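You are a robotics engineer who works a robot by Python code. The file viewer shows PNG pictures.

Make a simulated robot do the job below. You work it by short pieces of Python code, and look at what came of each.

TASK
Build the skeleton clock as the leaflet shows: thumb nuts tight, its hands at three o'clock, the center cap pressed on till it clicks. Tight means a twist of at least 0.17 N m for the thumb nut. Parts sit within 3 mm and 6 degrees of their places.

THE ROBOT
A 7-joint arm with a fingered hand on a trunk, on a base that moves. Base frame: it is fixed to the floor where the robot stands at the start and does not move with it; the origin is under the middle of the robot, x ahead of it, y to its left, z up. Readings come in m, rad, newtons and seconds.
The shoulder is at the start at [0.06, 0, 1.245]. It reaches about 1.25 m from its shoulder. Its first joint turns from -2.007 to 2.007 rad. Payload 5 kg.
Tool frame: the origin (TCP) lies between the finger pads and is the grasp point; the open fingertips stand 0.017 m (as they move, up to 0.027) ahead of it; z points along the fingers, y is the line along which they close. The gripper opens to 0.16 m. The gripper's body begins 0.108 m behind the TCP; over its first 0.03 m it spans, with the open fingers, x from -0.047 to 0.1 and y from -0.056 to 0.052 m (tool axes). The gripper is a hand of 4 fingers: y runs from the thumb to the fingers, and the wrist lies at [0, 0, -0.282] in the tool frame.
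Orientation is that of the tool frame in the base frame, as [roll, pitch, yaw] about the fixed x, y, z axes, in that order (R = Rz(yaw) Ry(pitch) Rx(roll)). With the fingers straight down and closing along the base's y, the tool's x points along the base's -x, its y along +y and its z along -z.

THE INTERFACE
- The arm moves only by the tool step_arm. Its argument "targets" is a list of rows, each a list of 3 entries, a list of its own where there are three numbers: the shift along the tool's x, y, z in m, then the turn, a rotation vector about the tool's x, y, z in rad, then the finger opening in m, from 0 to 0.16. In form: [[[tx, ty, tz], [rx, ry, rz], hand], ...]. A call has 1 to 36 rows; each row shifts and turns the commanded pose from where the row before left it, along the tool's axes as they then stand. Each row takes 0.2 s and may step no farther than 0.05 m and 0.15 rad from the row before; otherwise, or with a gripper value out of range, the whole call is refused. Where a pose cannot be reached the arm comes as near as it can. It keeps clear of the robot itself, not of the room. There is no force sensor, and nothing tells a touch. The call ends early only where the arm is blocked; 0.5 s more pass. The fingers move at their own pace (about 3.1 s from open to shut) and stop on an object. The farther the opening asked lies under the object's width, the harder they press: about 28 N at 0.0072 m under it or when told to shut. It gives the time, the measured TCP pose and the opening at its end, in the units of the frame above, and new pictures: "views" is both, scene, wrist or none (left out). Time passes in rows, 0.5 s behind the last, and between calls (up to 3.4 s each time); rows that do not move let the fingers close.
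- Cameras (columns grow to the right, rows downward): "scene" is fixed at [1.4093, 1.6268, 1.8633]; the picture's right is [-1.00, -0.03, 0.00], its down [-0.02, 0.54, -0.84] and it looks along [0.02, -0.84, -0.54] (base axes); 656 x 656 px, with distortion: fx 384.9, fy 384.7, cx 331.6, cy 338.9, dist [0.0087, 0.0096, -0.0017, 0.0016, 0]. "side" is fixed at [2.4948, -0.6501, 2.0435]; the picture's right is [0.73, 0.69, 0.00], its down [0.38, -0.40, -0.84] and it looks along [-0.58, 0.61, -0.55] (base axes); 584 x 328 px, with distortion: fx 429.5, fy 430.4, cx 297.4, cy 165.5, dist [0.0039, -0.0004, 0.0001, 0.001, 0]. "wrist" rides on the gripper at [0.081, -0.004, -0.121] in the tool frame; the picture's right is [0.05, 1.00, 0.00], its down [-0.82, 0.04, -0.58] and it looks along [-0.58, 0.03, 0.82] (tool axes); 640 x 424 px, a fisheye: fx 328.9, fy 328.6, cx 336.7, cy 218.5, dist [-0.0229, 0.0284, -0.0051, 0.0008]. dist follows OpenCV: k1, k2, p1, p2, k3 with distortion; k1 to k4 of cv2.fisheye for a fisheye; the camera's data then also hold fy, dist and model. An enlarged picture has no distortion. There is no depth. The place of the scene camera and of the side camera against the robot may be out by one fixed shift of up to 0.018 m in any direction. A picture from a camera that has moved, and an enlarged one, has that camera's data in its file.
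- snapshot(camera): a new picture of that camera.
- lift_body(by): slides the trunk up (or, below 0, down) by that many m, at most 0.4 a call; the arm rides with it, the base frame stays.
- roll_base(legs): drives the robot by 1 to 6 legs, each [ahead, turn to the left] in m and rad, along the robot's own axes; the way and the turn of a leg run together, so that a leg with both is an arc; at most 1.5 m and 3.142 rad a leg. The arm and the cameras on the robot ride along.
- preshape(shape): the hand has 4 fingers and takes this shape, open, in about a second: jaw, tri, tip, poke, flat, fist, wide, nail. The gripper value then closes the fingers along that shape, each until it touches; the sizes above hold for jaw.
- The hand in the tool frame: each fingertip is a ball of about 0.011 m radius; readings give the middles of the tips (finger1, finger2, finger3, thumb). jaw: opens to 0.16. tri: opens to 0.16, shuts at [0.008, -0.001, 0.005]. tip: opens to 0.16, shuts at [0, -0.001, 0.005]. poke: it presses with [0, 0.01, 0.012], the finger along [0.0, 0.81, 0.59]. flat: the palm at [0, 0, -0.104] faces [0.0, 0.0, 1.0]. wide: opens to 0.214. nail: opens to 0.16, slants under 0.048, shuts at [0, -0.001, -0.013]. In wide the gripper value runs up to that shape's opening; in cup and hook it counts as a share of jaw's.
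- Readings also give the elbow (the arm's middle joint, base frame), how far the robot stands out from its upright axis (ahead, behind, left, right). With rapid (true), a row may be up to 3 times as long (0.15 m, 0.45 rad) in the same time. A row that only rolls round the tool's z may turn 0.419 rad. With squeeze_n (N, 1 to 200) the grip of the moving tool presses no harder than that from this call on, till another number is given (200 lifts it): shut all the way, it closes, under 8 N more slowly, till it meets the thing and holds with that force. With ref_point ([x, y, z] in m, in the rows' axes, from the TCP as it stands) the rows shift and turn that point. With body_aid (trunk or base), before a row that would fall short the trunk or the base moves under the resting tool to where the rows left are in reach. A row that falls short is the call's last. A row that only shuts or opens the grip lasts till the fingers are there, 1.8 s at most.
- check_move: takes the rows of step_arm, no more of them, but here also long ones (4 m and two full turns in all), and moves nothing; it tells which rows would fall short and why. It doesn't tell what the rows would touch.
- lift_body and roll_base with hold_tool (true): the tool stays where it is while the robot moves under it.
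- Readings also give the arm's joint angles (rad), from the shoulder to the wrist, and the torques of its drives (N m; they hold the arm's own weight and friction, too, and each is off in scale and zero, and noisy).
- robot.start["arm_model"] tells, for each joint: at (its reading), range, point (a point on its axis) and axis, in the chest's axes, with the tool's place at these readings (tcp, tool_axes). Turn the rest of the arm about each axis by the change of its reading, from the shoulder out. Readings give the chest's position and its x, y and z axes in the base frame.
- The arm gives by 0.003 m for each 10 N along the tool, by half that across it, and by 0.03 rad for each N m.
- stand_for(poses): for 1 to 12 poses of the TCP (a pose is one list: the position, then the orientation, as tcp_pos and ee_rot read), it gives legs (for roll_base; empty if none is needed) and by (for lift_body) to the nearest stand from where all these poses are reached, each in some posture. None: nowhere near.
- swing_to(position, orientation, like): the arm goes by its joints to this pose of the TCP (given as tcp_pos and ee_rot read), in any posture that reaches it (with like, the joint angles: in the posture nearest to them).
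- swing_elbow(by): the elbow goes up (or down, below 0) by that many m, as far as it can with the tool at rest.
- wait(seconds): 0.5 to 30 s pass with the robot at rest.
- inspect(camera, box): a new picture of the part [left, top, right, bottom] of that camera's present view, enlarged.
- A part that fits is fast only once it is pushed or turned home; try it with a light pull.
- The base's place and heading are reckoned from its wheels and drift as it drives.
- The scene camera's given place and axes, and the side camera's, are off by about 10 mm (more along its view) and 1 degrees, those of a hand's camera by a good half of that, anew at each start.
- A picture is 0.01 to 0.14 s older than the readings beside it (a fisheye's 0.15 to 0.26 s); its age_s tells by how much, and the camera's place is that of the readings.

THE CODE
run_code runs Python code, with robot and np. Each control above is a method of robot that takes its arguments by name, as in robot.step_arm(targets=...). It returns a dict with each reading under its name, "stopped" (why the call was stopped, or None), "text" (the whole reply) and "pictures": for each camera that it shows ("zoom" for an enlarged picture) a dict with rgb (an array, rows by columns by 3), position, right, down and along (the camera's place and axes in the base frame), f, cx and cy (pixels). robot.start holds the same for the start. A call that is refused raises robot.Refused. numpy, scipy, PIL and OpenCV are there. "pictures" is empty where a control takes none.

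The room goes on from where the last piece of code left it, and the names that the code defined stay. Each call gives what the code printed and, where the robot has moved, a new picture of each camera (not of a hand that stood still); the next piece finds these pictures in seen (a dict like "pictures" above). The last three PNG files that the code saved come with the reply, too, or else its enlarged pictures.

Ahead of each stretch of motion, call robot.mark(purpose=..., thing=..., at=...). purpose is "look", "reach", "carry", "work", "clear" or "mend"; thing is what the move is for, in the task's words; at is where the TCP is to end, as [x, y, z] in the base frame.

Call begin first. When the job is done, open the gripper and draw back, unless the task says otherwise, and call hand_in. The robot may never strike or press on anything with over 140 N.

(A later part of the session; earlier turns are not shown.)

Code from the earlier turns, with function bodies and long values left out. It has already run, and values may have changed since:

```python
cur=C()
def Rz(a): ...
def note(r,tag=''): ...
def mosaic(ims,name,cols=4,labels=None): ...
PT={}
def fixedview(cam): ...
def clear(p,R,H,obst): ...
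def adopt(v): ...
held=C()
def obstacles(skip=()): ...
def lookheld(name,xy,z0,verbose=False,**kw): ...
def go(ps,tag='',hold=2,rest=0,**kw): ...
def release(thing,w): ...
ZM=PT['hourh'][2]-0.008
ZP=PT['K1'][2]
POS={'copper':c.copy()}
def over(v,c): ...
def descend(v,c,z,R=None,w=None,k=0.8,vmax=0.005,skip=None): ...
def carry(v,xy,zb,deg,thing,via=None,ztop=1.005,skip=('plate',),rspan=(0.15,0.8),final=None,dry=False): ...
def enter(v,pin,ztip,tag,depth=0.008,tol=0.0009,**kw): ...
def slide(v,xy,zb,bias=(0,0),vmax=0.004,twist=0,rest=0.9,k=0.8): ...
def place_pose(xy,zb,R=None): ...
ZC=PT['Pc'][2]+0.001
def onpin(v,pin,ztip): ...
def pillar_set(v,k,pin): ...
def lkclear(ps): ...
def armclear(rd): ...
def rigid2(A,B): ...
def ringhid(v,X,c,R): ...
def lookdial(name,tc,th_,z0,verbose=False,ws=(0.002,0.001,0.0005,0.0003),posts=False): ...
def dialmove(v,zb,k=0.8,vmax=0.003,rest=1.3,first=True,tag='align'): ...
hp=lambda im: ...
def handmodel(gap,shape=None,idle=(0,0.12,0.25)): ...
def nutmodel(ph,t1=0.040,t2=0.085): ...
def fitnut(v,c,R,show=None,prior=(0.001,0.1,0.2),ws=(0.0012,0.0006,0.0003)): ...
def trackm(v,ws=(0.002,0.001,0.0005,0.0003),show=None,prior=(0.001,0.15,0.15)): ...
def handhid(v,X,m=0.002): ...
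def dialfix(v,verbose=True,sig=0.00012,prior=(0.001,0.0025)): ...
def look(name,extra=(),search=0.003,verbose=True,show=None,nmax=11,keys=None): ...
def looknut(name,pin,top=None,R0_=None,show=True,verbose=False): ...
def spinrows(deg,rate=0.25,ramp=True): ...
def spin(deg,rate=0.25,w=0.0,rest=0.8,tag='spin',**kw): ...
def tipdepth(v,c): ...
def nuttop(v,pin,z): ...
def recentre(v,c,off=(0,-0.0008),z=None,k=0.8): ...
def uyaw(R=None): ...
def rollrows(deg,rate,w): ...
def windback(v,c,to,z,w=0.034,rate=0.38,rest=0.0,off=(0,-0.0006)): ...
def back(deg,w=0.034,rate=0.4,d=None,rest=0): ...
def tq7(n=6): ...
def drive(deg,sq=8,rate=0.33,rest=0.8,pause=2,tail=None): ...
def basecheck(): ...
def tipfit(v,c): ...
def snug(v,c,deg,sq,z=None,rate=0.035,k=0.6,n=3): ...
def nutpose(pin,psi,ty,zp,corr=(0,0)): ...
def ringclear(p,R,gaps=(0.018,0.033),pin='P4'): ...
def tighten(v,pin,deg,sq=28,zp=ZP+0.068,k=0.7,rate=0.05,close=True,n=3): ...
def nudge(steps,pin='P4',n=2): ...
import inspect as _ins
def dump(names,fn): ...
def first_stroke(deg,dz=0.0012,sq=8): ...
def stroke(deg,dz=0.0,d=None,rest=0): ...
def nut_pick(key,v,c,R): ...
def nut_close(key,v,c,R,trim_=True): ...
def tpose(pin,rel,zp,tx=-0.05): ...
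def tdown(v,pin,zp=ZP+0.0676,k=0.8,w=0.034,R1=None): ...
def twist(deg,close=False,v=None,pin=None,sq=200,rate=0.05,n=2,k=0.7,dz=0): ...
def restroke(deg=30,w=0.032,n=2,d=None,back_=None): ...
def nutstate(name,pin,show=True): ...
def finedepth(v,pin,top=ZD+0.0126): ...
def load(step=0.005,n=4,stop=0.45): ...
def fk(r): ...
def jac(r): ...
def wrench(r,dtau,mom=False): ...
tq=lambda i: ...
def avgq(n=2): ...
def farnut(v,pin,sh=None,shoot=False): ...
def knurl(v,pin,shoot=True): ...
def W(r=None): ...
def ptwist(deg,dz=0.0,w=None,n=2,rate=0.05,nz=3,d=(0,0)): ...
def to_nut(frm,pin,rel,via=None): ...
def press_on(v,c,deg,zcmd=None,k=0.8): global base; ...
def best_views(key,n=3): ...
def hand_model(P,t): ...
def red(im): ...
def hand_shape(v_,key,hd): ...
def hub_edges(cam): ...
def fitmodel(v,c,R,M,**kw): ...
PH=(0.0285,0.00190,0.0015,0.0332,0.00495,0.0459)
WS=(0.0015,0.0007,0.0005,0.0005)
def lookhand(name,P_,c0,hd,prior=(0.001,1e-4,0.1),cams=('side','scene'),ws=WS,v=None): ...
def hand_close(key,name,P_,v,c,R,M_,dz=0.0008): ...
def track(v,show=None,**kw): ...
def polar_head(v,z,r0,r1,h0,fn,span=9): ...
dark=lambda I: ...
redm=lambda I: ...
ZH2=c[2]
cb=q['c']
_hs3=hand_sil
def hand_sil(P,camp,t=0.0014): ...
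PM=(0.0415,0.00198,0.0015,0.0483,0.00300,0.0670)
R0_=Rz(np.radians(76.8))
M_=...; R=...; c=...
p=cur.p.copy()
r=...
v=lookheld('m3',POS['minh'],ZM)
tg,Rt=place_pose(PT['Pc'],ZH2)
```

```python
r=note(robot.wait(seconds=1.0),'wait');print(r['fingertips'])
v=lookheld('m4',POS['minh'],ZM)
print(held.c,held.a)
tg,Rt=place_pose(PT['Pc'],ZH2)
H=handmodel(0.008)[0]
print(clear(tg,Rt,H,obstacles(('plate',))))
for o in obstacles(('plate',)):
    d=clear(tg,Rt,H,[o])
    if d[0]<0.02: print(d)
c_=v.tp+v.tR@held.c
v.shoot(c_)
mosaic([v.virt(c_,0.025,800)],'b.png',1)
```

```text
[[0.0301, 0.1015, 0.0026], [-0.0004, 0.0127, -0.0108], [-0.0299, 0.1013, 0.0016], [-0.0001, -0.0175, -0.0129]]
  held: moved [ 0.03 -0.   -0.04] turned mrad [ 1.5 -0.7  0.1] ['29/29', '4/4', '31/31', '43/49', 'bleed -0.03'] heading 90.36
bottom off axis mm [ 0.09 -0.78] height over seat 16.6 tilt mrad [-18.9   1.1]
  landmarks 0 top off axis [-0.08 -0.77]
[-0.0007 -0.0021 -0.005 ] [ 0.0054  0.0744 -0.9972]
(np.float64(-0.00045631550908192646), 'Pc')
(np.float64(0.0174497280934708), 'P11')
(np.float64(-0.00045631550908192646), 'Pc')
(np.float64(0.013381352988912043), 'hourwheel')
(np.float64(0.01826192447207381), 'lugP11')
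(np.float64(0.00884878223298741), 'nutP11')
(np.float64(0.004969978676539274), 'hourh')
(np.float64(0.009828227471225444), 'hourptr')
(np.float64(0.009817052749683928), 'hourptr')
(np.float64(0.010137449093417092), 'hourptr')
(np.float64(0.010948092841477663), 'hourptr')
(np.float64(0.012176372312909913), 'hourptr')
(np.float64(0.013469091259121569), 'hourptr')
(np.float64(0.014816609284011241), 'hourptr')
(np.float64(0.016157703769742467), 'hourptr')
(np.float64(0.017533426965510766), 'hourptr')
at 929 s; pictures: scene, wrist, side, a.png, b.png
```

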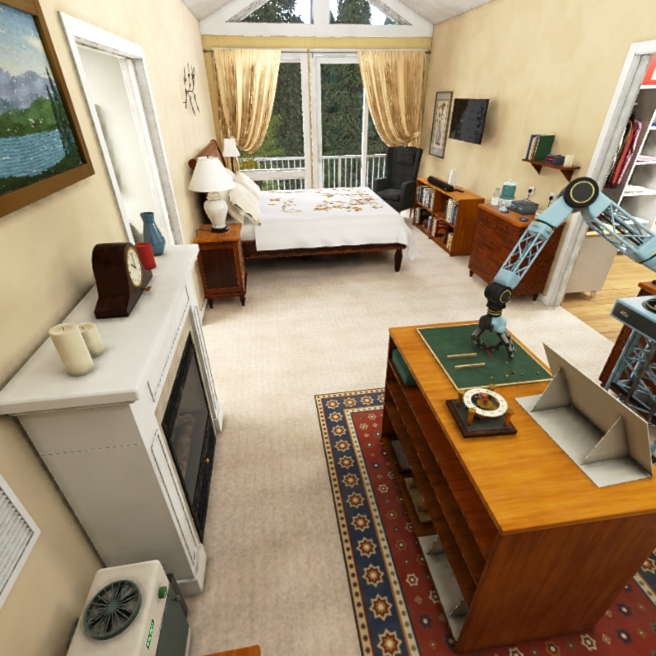

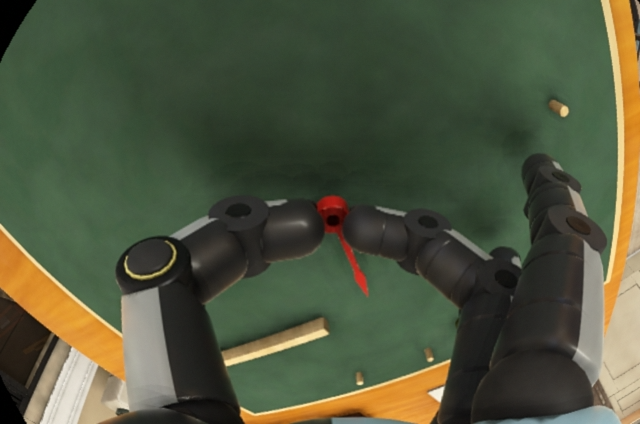

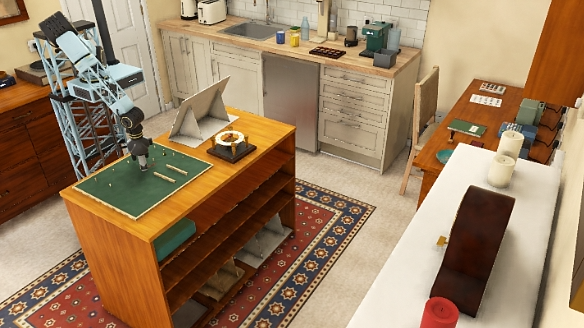

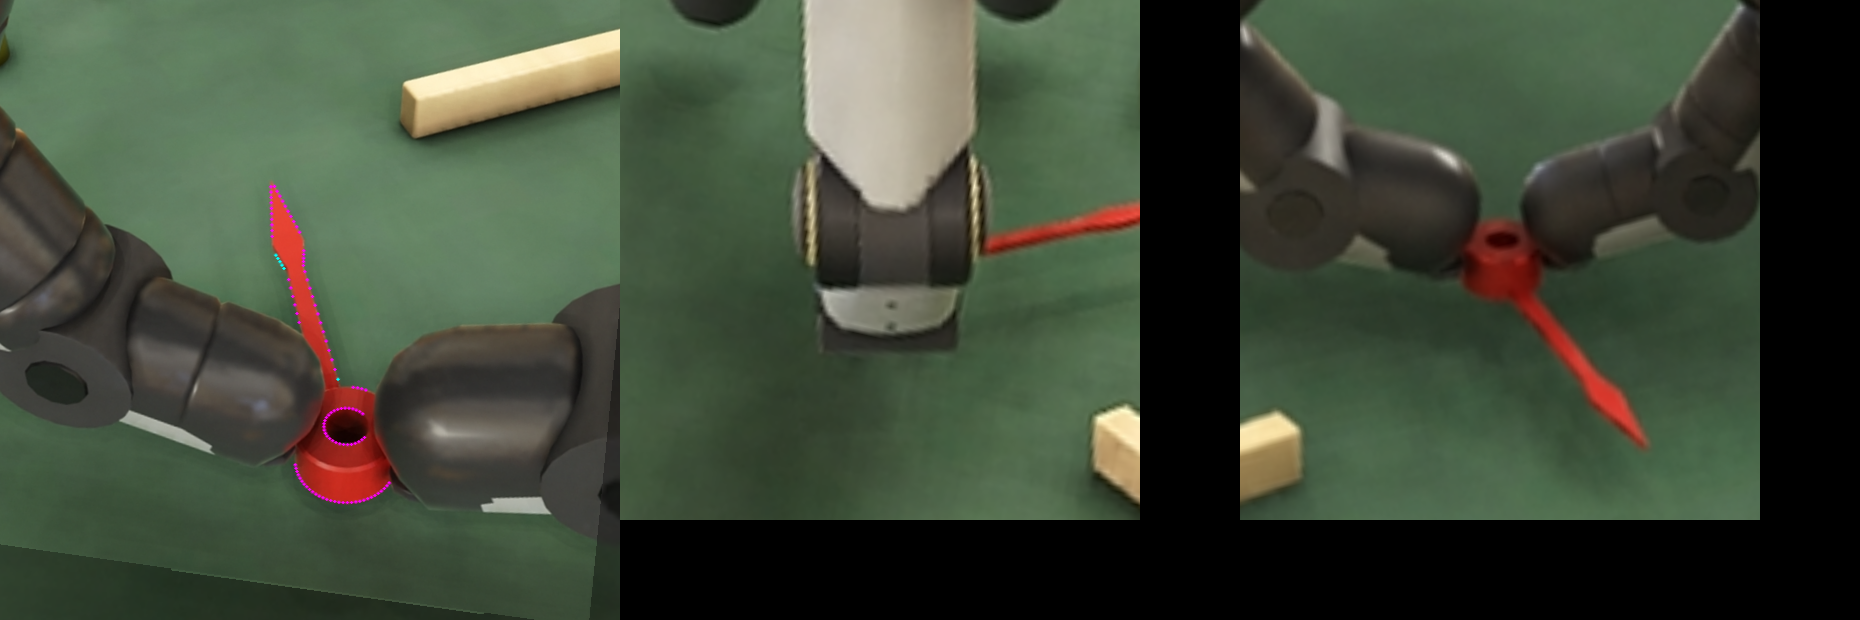

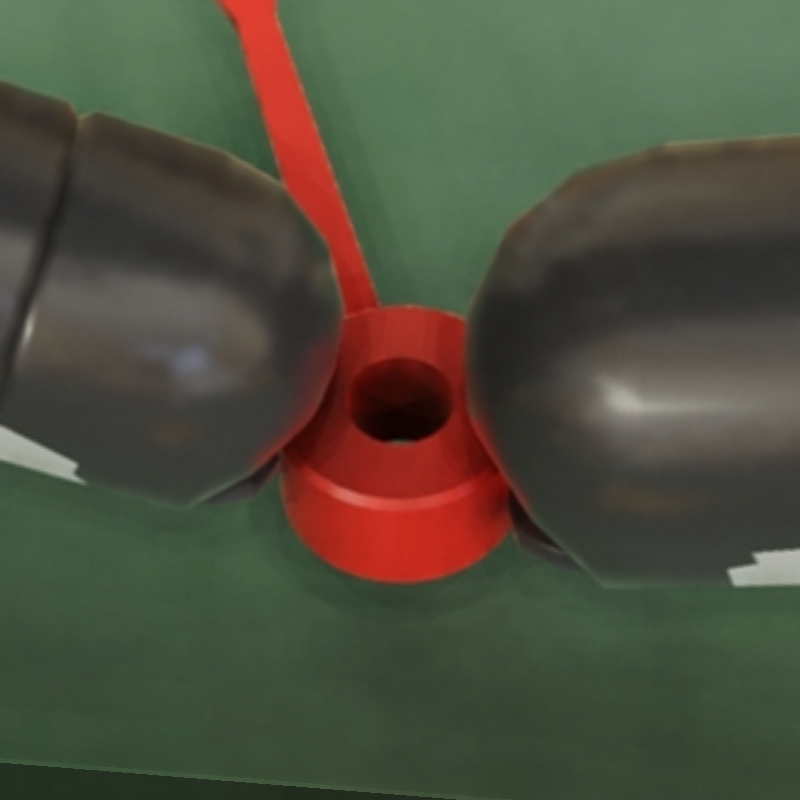

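```python
r=carry(v,PT['Pc'],ZC+0.006,-14.4,'minute hand',via=[[0.85,0.35,0.995]],ztop=0.975,rspan=(0.2,0.88))
if r is not None:
    v=lookheld('m5',PT['Pc'],ZC);print(r['fingertips'])
```

```text
rows 22 least clearance mm 13.5 Pc row 21 leaflet 77
every row is in reach
t 935.3 tcp [0.9005 0.5521 0.9649] err mm [1.1 0.1 0.2] rot err mrad [-0.2 -1.3  1.3] w 0.0048 tq [-0.12, -46.02, 4.77, -12.41, 0.19, 0.11, 0.08]
[0.037, 0.951, 0.36, 1.381, -0.309, 0.829, -0.737]
  dial fix 354/479 change [ 0.01  0.12  0.09 -0.64  0.59 -0.88] sd [0.06 0.1  0.11] points {'P8': 1.9, 'P4': 0.6, 'Bcopper': 0.5, 'TPk': 0.8, 'P1': 0.1} true-cmd [ 0.74 -0.16  0.67]
  held: moved [ 0.65 -0.25 -0.83] turned mrad [-14.7   4.9  -1.1] ['16/22', '3/3', '31/31', '41/49', 'bleed 0.13'] heading 8.15
bottom off axis mm [ 0.51 -0.21] height over seat 6.84 tilt mrad [ -0.7 -15. ]
  landmarks 5 top off axis [ 0.5  -0.34]
[[0.0301, 0.1015, 0.0026], [0.001, 0.0118, -0.0112], [-0.0299, 0.1013, 0.0016], [-0.0001, -0.0175, -0.0129]]
at 935 s; pictures: scene, wrist, side, a.png
```

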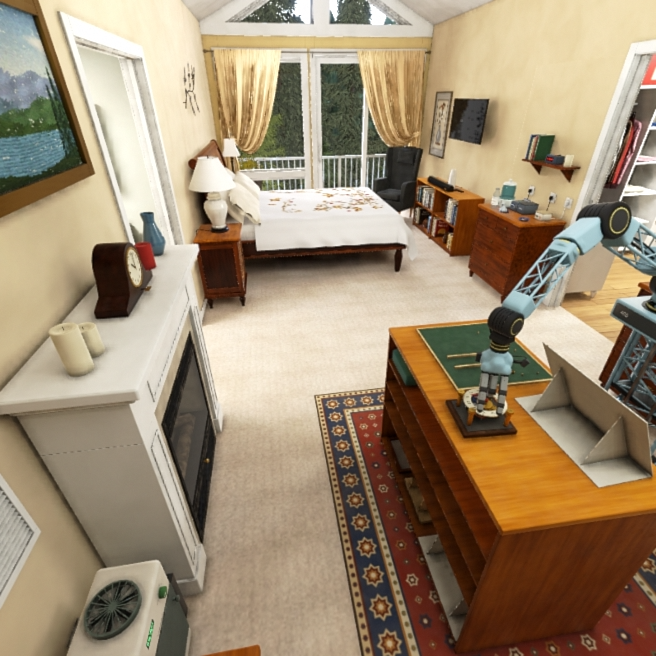

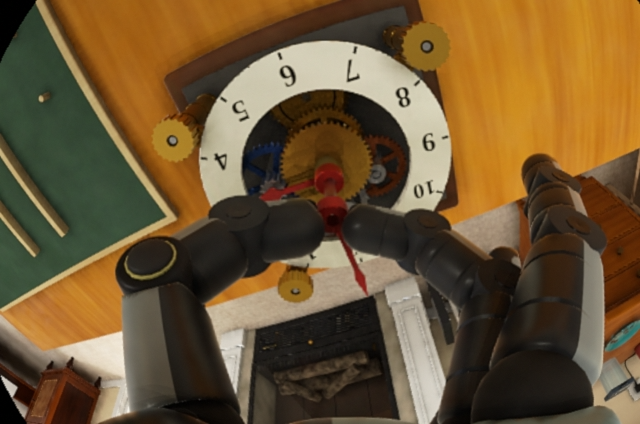

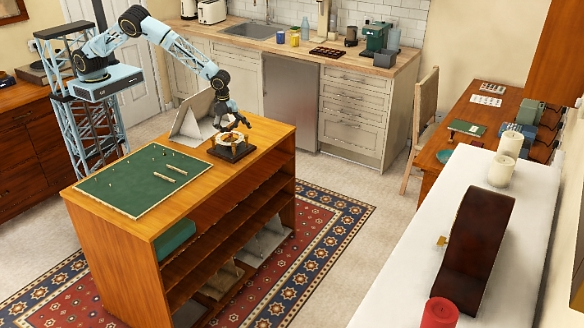

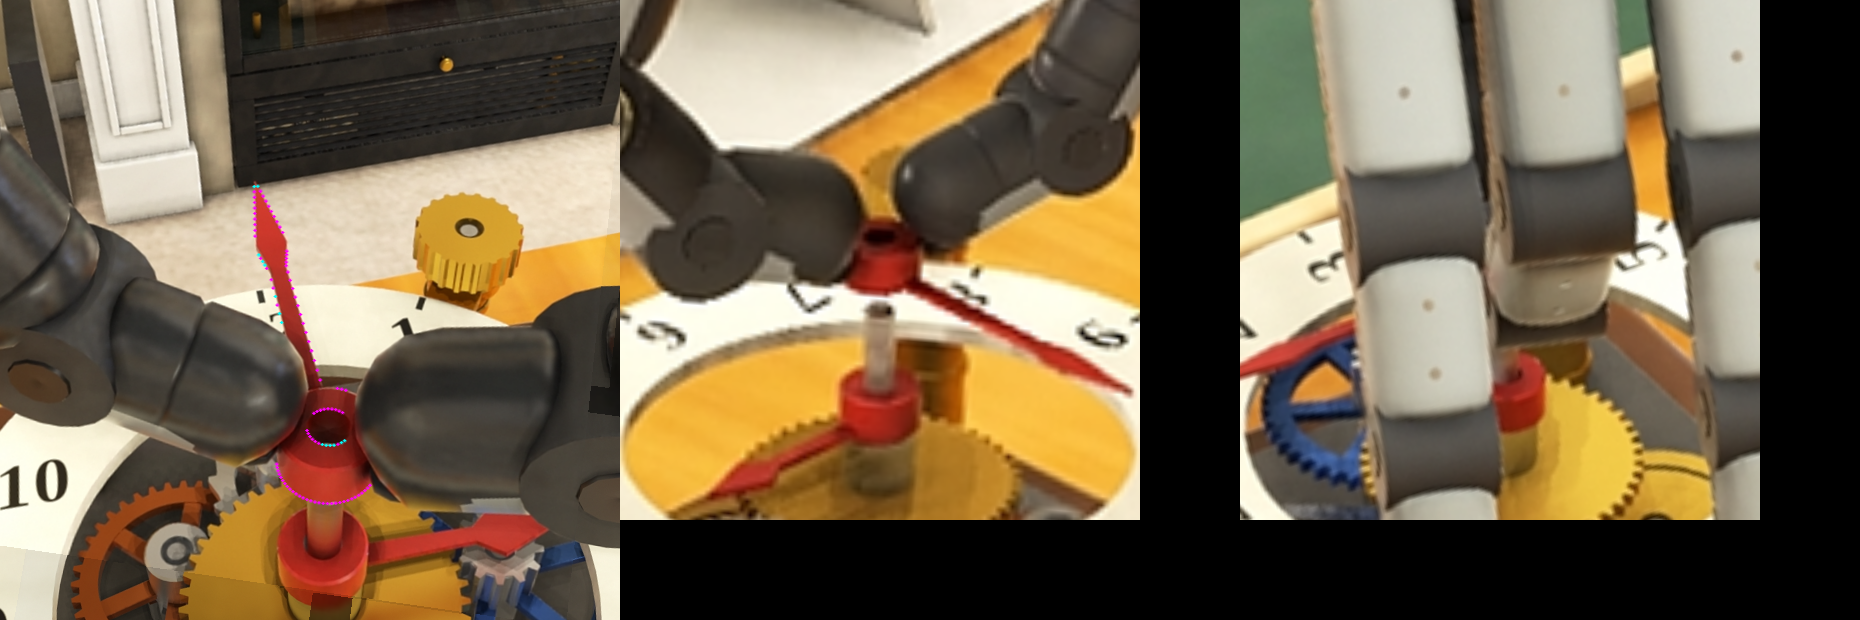

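```python
v=enter(v,'Pc',ZC,'m6',depth=0.007,tol=0.0009)
```

```text
t 937.5 tcp [0.9006 0.5504 0.9602] err mm [ 0.9 -1.7 -0.8] rot err mrad [1.4 2.2 0.8] w 0.0048 tq [0.05, -46.28, 4.69, -12.31, 0.22, 0.11, 0.1]
  dial fix 314/487 change [ 0.01  0.08  0.04 -0.32  0.18 -0.55] sd [0.06 0.09 0.1 ] points {'P8': 1.3, 'P4': 0.6, 'Bcopper': 0.5, 'TPk': 0.7, 'P1': 0.1} true-cmd [ 0.19 -0.26 -0.82]
  held: moved [ 0.61 -0.05 -0.83] turned mrad [-1.7  1.  -0.5] ['15/22', '3/3', '30/31', '39/49', 'bleed 0.14'] heading 7.95
bottom off axis mm [ 0.09 -0.27] height over seat 1.88 tilt mrad [ 1.8 -4. ]
  landmarks 5 top off axis [ 0.11 -0.3 ]
t 939.5 tcp [0.8998 0.5525 0.9513] err mm [-0.1  0.5  0. ] rot err mrad [-0.7  0.9 -0.7] w 0.0047 tq [-0.24, -47.24, 4.73, -12.54, 0.14, -0.03, 0.08]
  dial fix 244/547 change [ 0.01  0.1   0.03 -1.    0.18 -0.49] sd [0.05 0.08 0.1 ] points {'P8': 1.4, 'P4': 0.4, 'Bcopper': 0.3, 'TPk': 0.4, 'P1': 0.8} true-cmd [ 0.22  0.62 -0.55]
  held: moved [ 0.67 -0.22 -0.85] turned mrad [-9.2 -2.6  0.2] ['17/24', '3/3', '27/31', '36/49', 'bleed 0.14'] heading 7.92
bottom off axis mm [0.05 0.45] height over seat -7.37 tilt mrad [ -2.5 -11.2]
  landmarks 5 top off axis [0.03 0.35]
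at 940 s; pictures: scene, wrist, side, a.png
```

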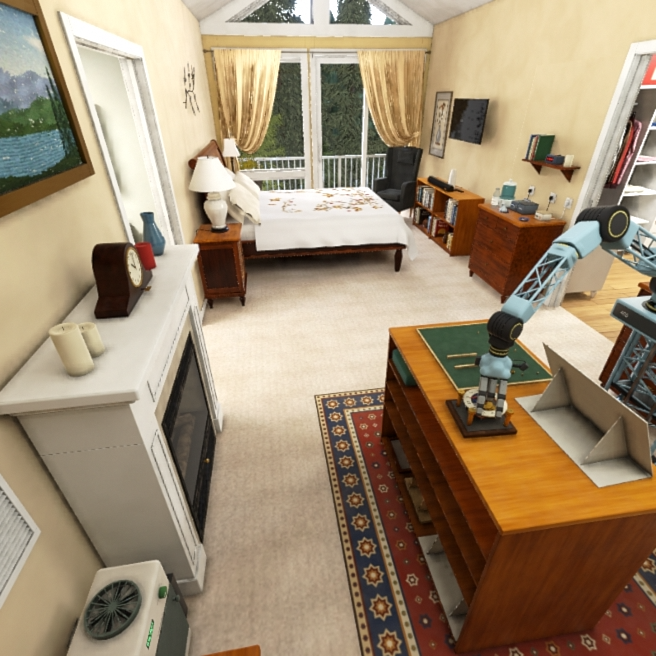

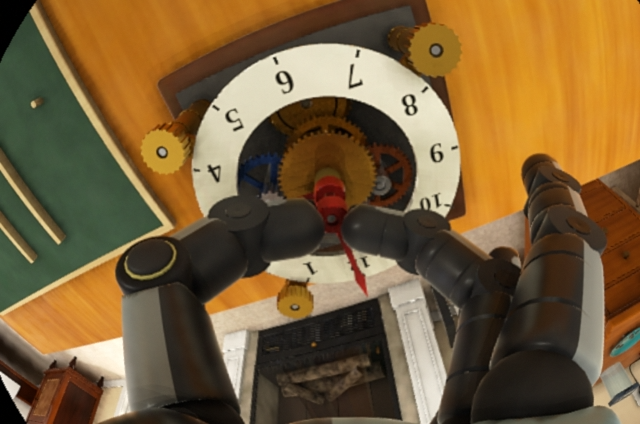

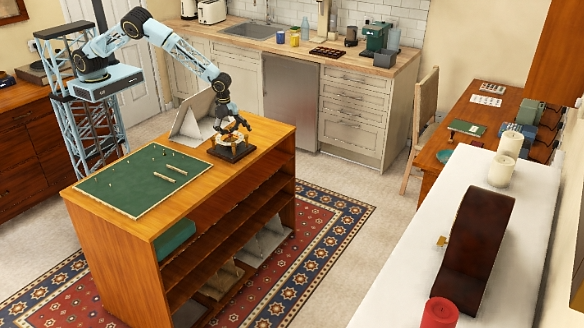

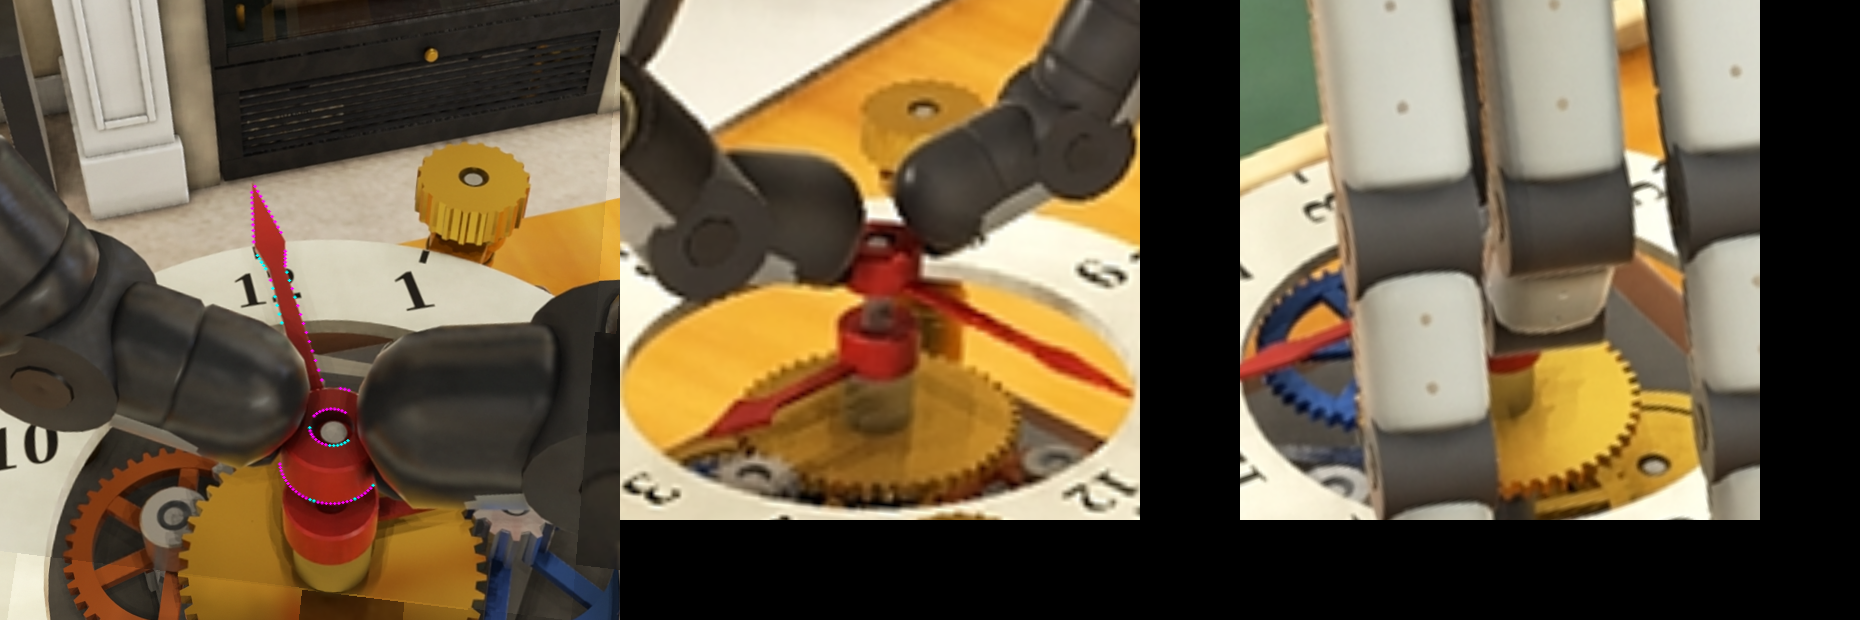

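```python
r=slide(v,PT['Pc'],ZH2+0.0005,vmax=0.0035,rest=1.0)
v=lookheld('m7',PT['Pc'],ZH2);print(r['fingertips'])
```

```text
t 941.4 tcp [0.8992 0.5521 0.9404] err mm [-0.9 -0.2 -0.3] rot err mrad [0.3 0.3 1.5] w 0.0048 tq [-0.31, -46.17, 4.89, -11.67, 0.34, 0.2, 0.07]
  dial fix 238/522 change [ 0.01  0.05  0.02 -0.12 -0.06 -0.25] sd [0.05 0.05 0.08] points {'P8': 0.9, 'TPc': 0.5, 'P4': 0.6, 'Bcopper': 0.3, 'TPk': 0.4, 'P1': 0.2} true-cmd [-0.63  0.29  0.59]
  held: moved [ 1.13  0.01 -1.7 ] turned mrad [13.1 -8.7 -1. ] ['15/24', '0/3', '18/31', '43/50', 'bleed 0.18'] heading 7.96
bottom off axis mm [-1.67  0.52] height over seat 2.79 tilt mrad [-8.2  3. ]
  landmarks 6 top off axis [-1.74  0.55]
[[0.0301, 0.1015, 0.0026], [0.001, 0.0118, -0.0112], [-0.0299, 0.1013, 0.0016], [-0.0001, -0.0175, -0.0129]]
at 941 s; pictures: scene, wrist, side, a.png
```

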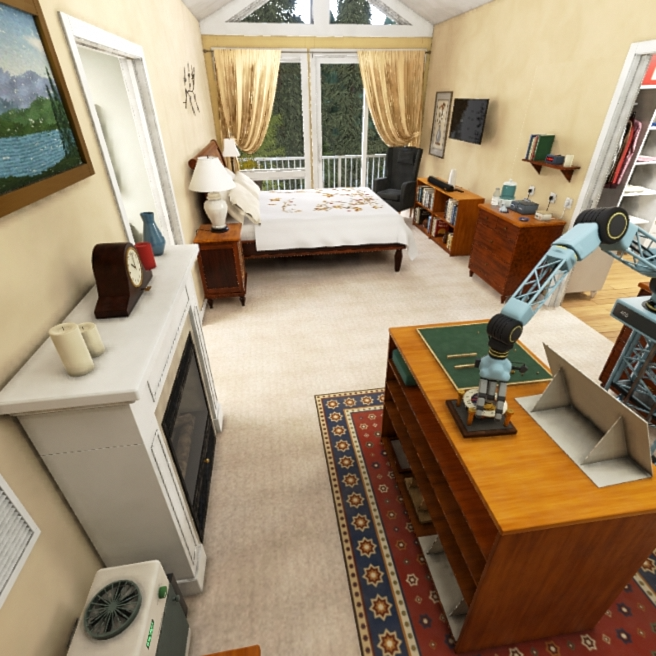

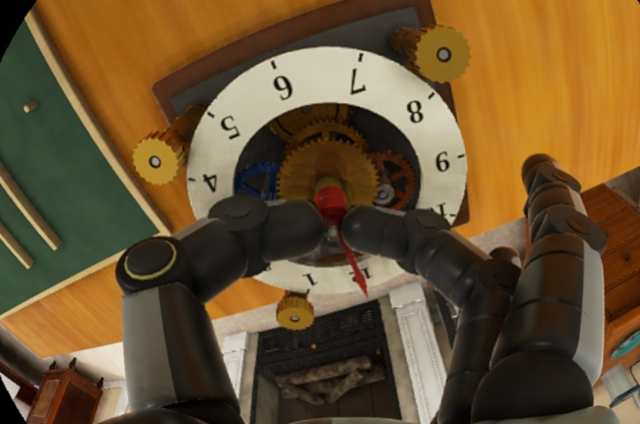

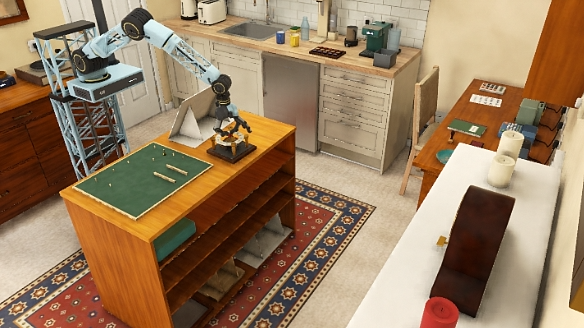

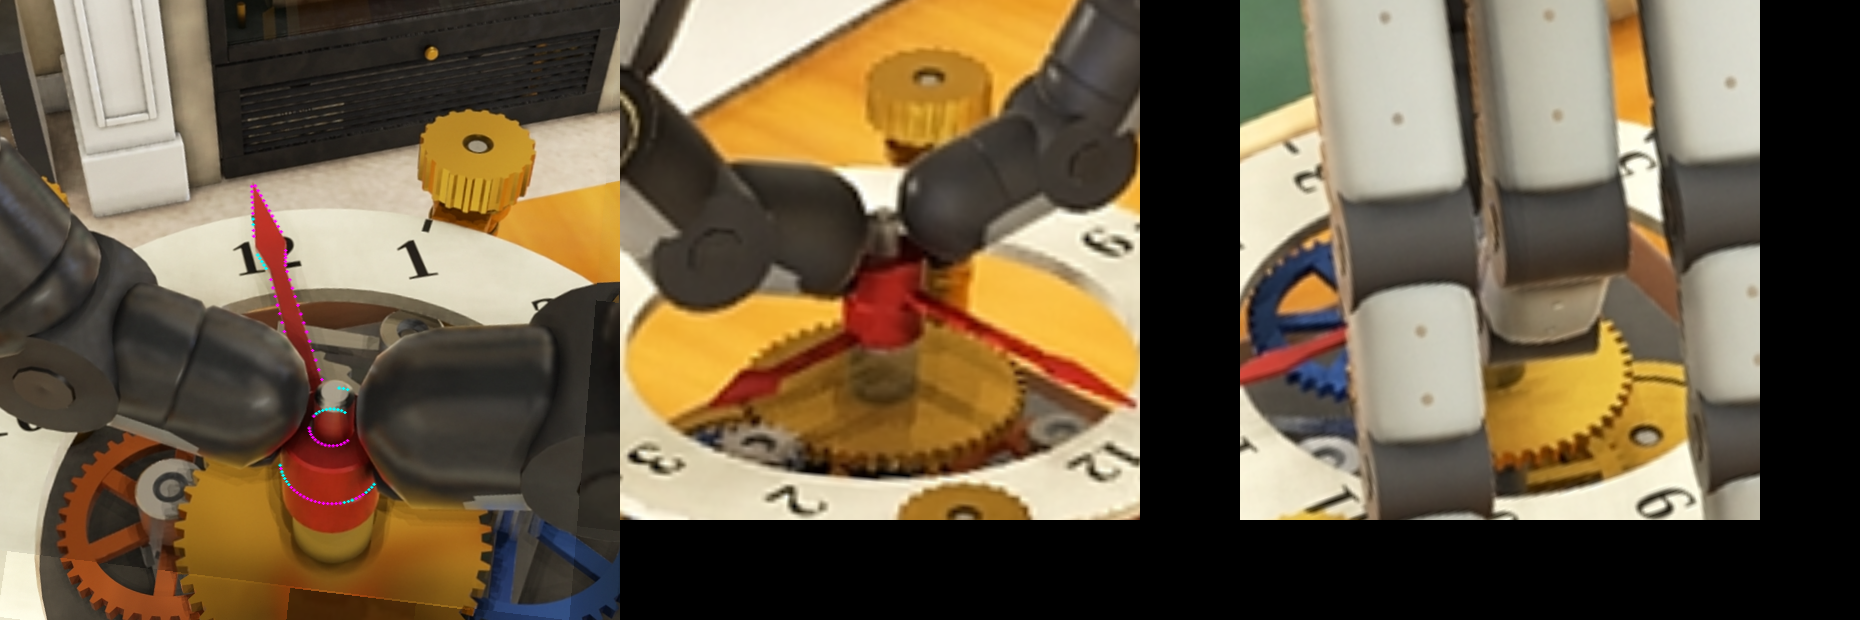

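```python
print(held.c,held.a)
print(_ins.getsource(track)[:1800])
c_=np.r_[PT['Pc'][:2],ZH2]
f=fixedview('side');f.shoot(c_)
v.shoot(c_)
mosaic([f.virt(c_,0.025,800),v.virt(c_,0.025,800)],'b.png',2)
print('top height mm',((v.tp+v.tR@held.c)[2]-ZP)*1e3)
```

```text
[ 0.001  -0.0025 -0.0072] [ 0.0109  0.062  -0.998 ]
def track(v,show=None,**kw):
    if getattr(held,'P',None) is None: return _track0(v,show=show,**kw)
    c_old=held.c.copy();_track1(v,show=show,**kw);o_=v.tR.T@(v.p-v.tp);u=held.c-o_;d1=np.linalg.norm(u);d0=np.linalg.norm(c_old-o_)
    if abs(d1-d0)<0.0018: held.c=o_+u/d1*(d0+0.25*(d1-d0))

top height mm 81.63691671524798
at 941 s; pictures: b.png
```

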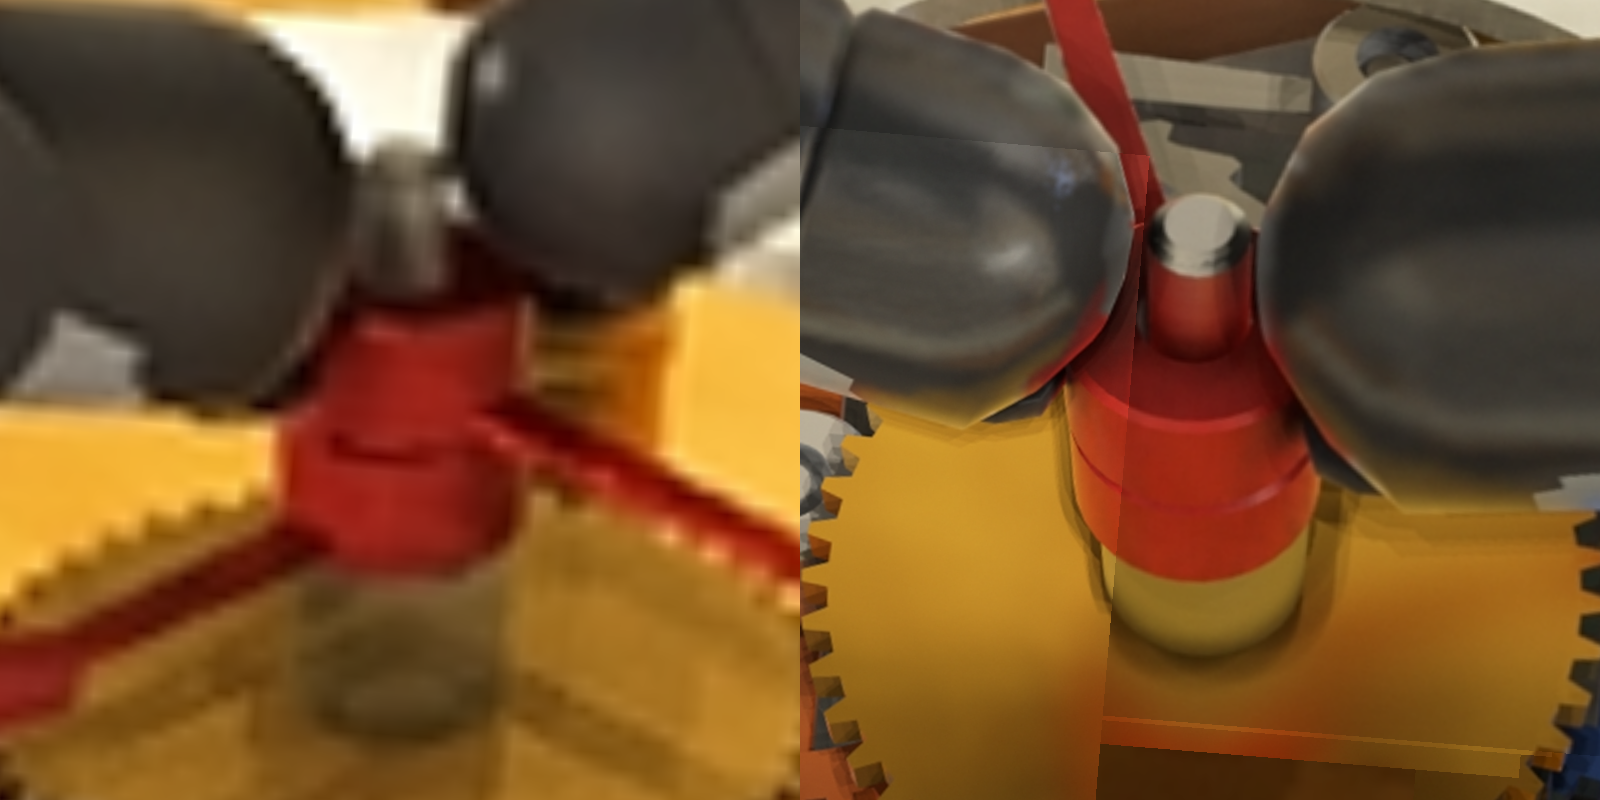

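```python
adopt(v)
r=go([(cur.p-[0,0,0.0009],cur.R,0.0)],'seat',hold=1,rest=0)
r=release('minute hand',0.027);held.P=None
print(r['fingertips'])
out=lookhand('m8',PM,np.r_[PT['Pc'][:2],ZH2+0.0087],8)
```

```text
t 941.9 tcp [0.8991 0.552  0.9403] err mm [-0.3 -0.6 -0.1] rot err mrad [-0.3  0.9  1.3] w 0.0048 tq [-0.45, -44.79, 4.38, -10.47, 0.28, 0.27, 0.05]
t 944.3 tcp [0.8988 0.5528 0.9393] err mm [-0.6  0.2 -1.1] rot err mrad [-0.3  0.9  1.3] w 0.0277 tq [-0.11, -46.59, 4.52, -12.06, 0.13, 0.13, 0.11]
[[0.0301, 0.1219, -0.0123], [-0.0003, 0.0243, -0.012], [-0.0295, 0.1247, -0.0153], [-0.0006, -0.0265, -0.0138]]
  dial fix 267/509 change [ 0.    0.03  0.01 -0.01 -0.01 -0.33] sd [0.05 0.04 0.08] points {'P8': 1.0, 'TPc': 0.4, 'Pc': 0.2, 'P4': 0.6, 'Bcopper': 0.2, 'TPk': 0.2, 'Bescape': 0.7, 'TPe': 0.4, 'Banchor': 0.8, 'TPa': 0.3, 'P1': 0.7} true-cmd [-0.31 -0.21 -0.27]
  hub seen at [ 1.15  0.06 -0.4 ] heading 8.06 tilt [ 0. -0.] ['7/36', '15/26', '24/36', '18/56', 'bleed -0.00'] landmarks 11 tcp over hub bottom 2.94
at 944 s; pictures: scene, wrist, side, a.png
```

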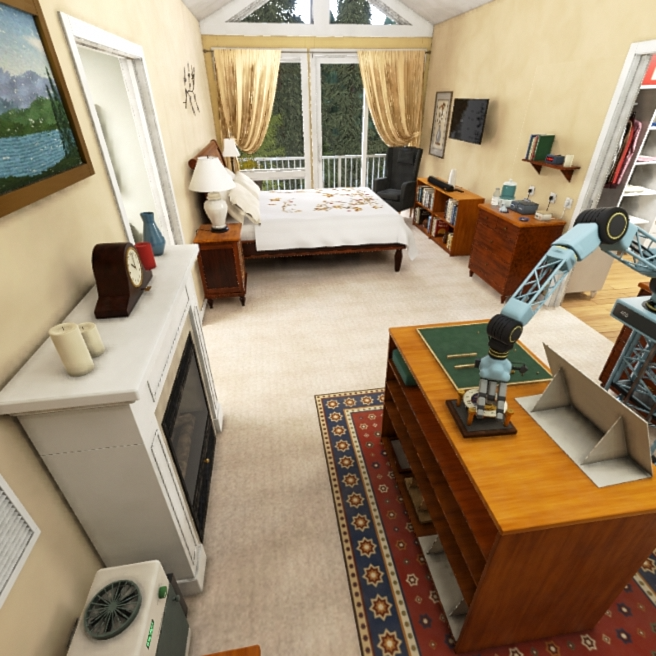

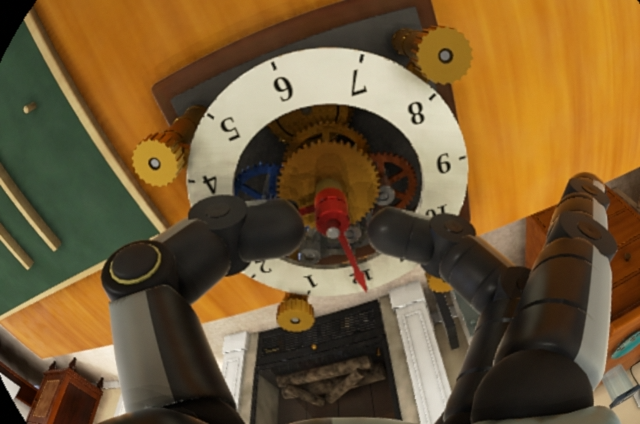

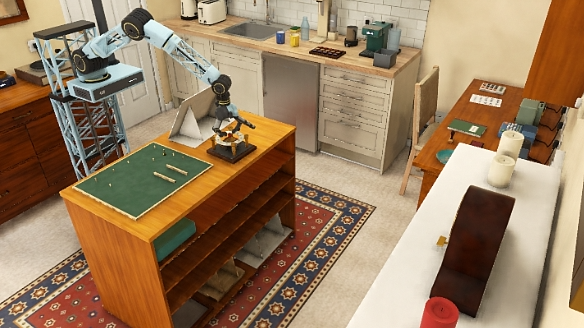

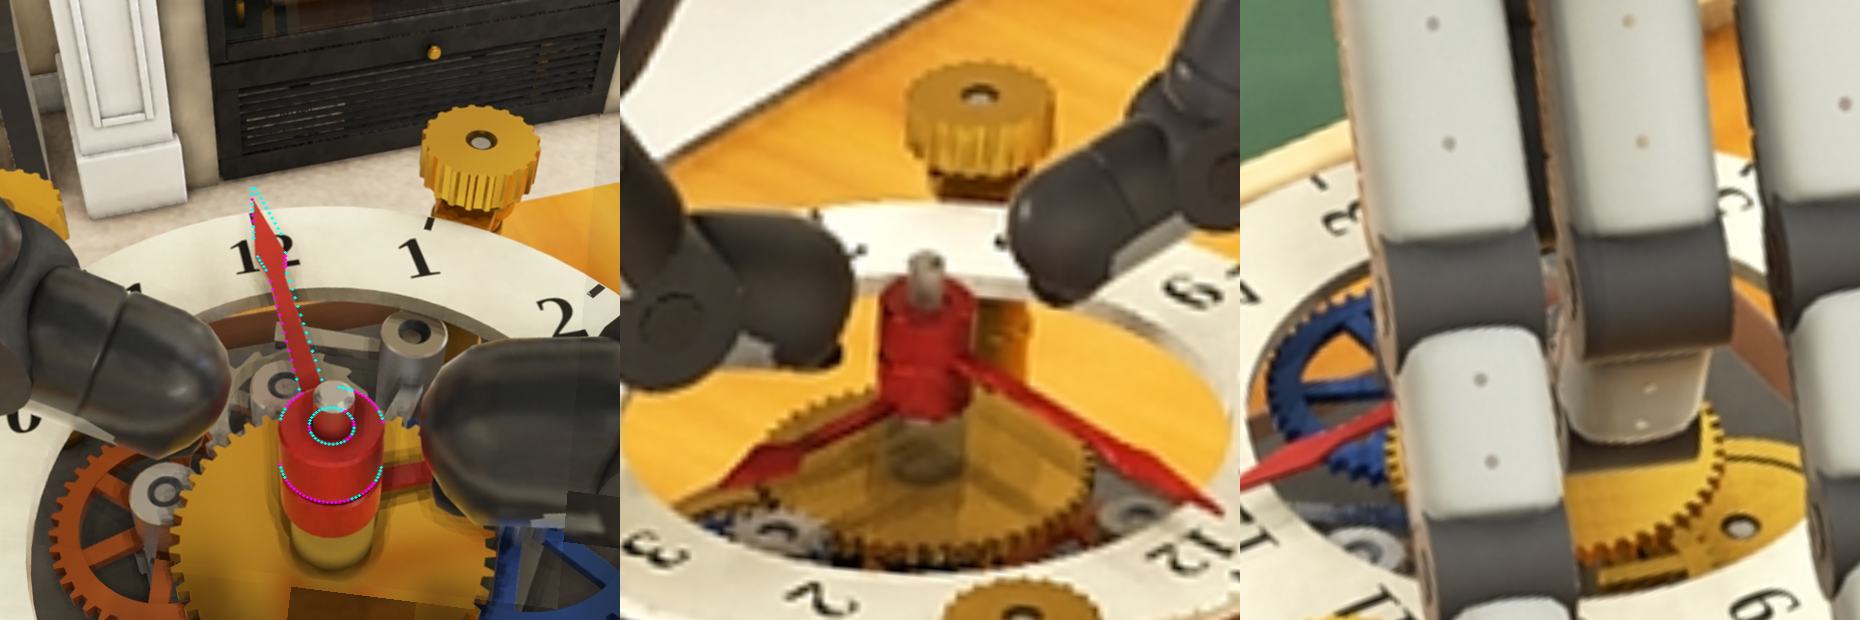

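```python
v=out[0];c0=np.r_[PT['Pc'][:2],ZH2+0.0087]
out=lookhand('m8b',PM,c0,8,prior=(0.001,0.08,0.1),v=v)
print(PM,PH)
c_=np.r_[PT['Pc'][:2],ZH2]
f=fixedview('side');f.shoot(c_);f.shoot(c_+[0.03,0.004,0])
v.shoot(c_)
mosaic([f.virt(c_+[0.02,0.003,0],0.05,900),v.virt(c_,0.025,900)],'b.png',2)
```

```text
hub seen at [-1.46  0.46  3.86] heading 7.85 tilt [78. 20.] ['13/36', '16/26', '19/36', '48/56', 'bleed 0.20'] landmarks 11 tcp over hub bottom -1.32
(0.0415, 0.00198, 0.0015, 0.0483, 0.003, 0.067) (0.0285, 0.0019, 0.0015, 0.0332, 0.00495, 0.0459)
at 944 s; pictures: a.png, b.png
```

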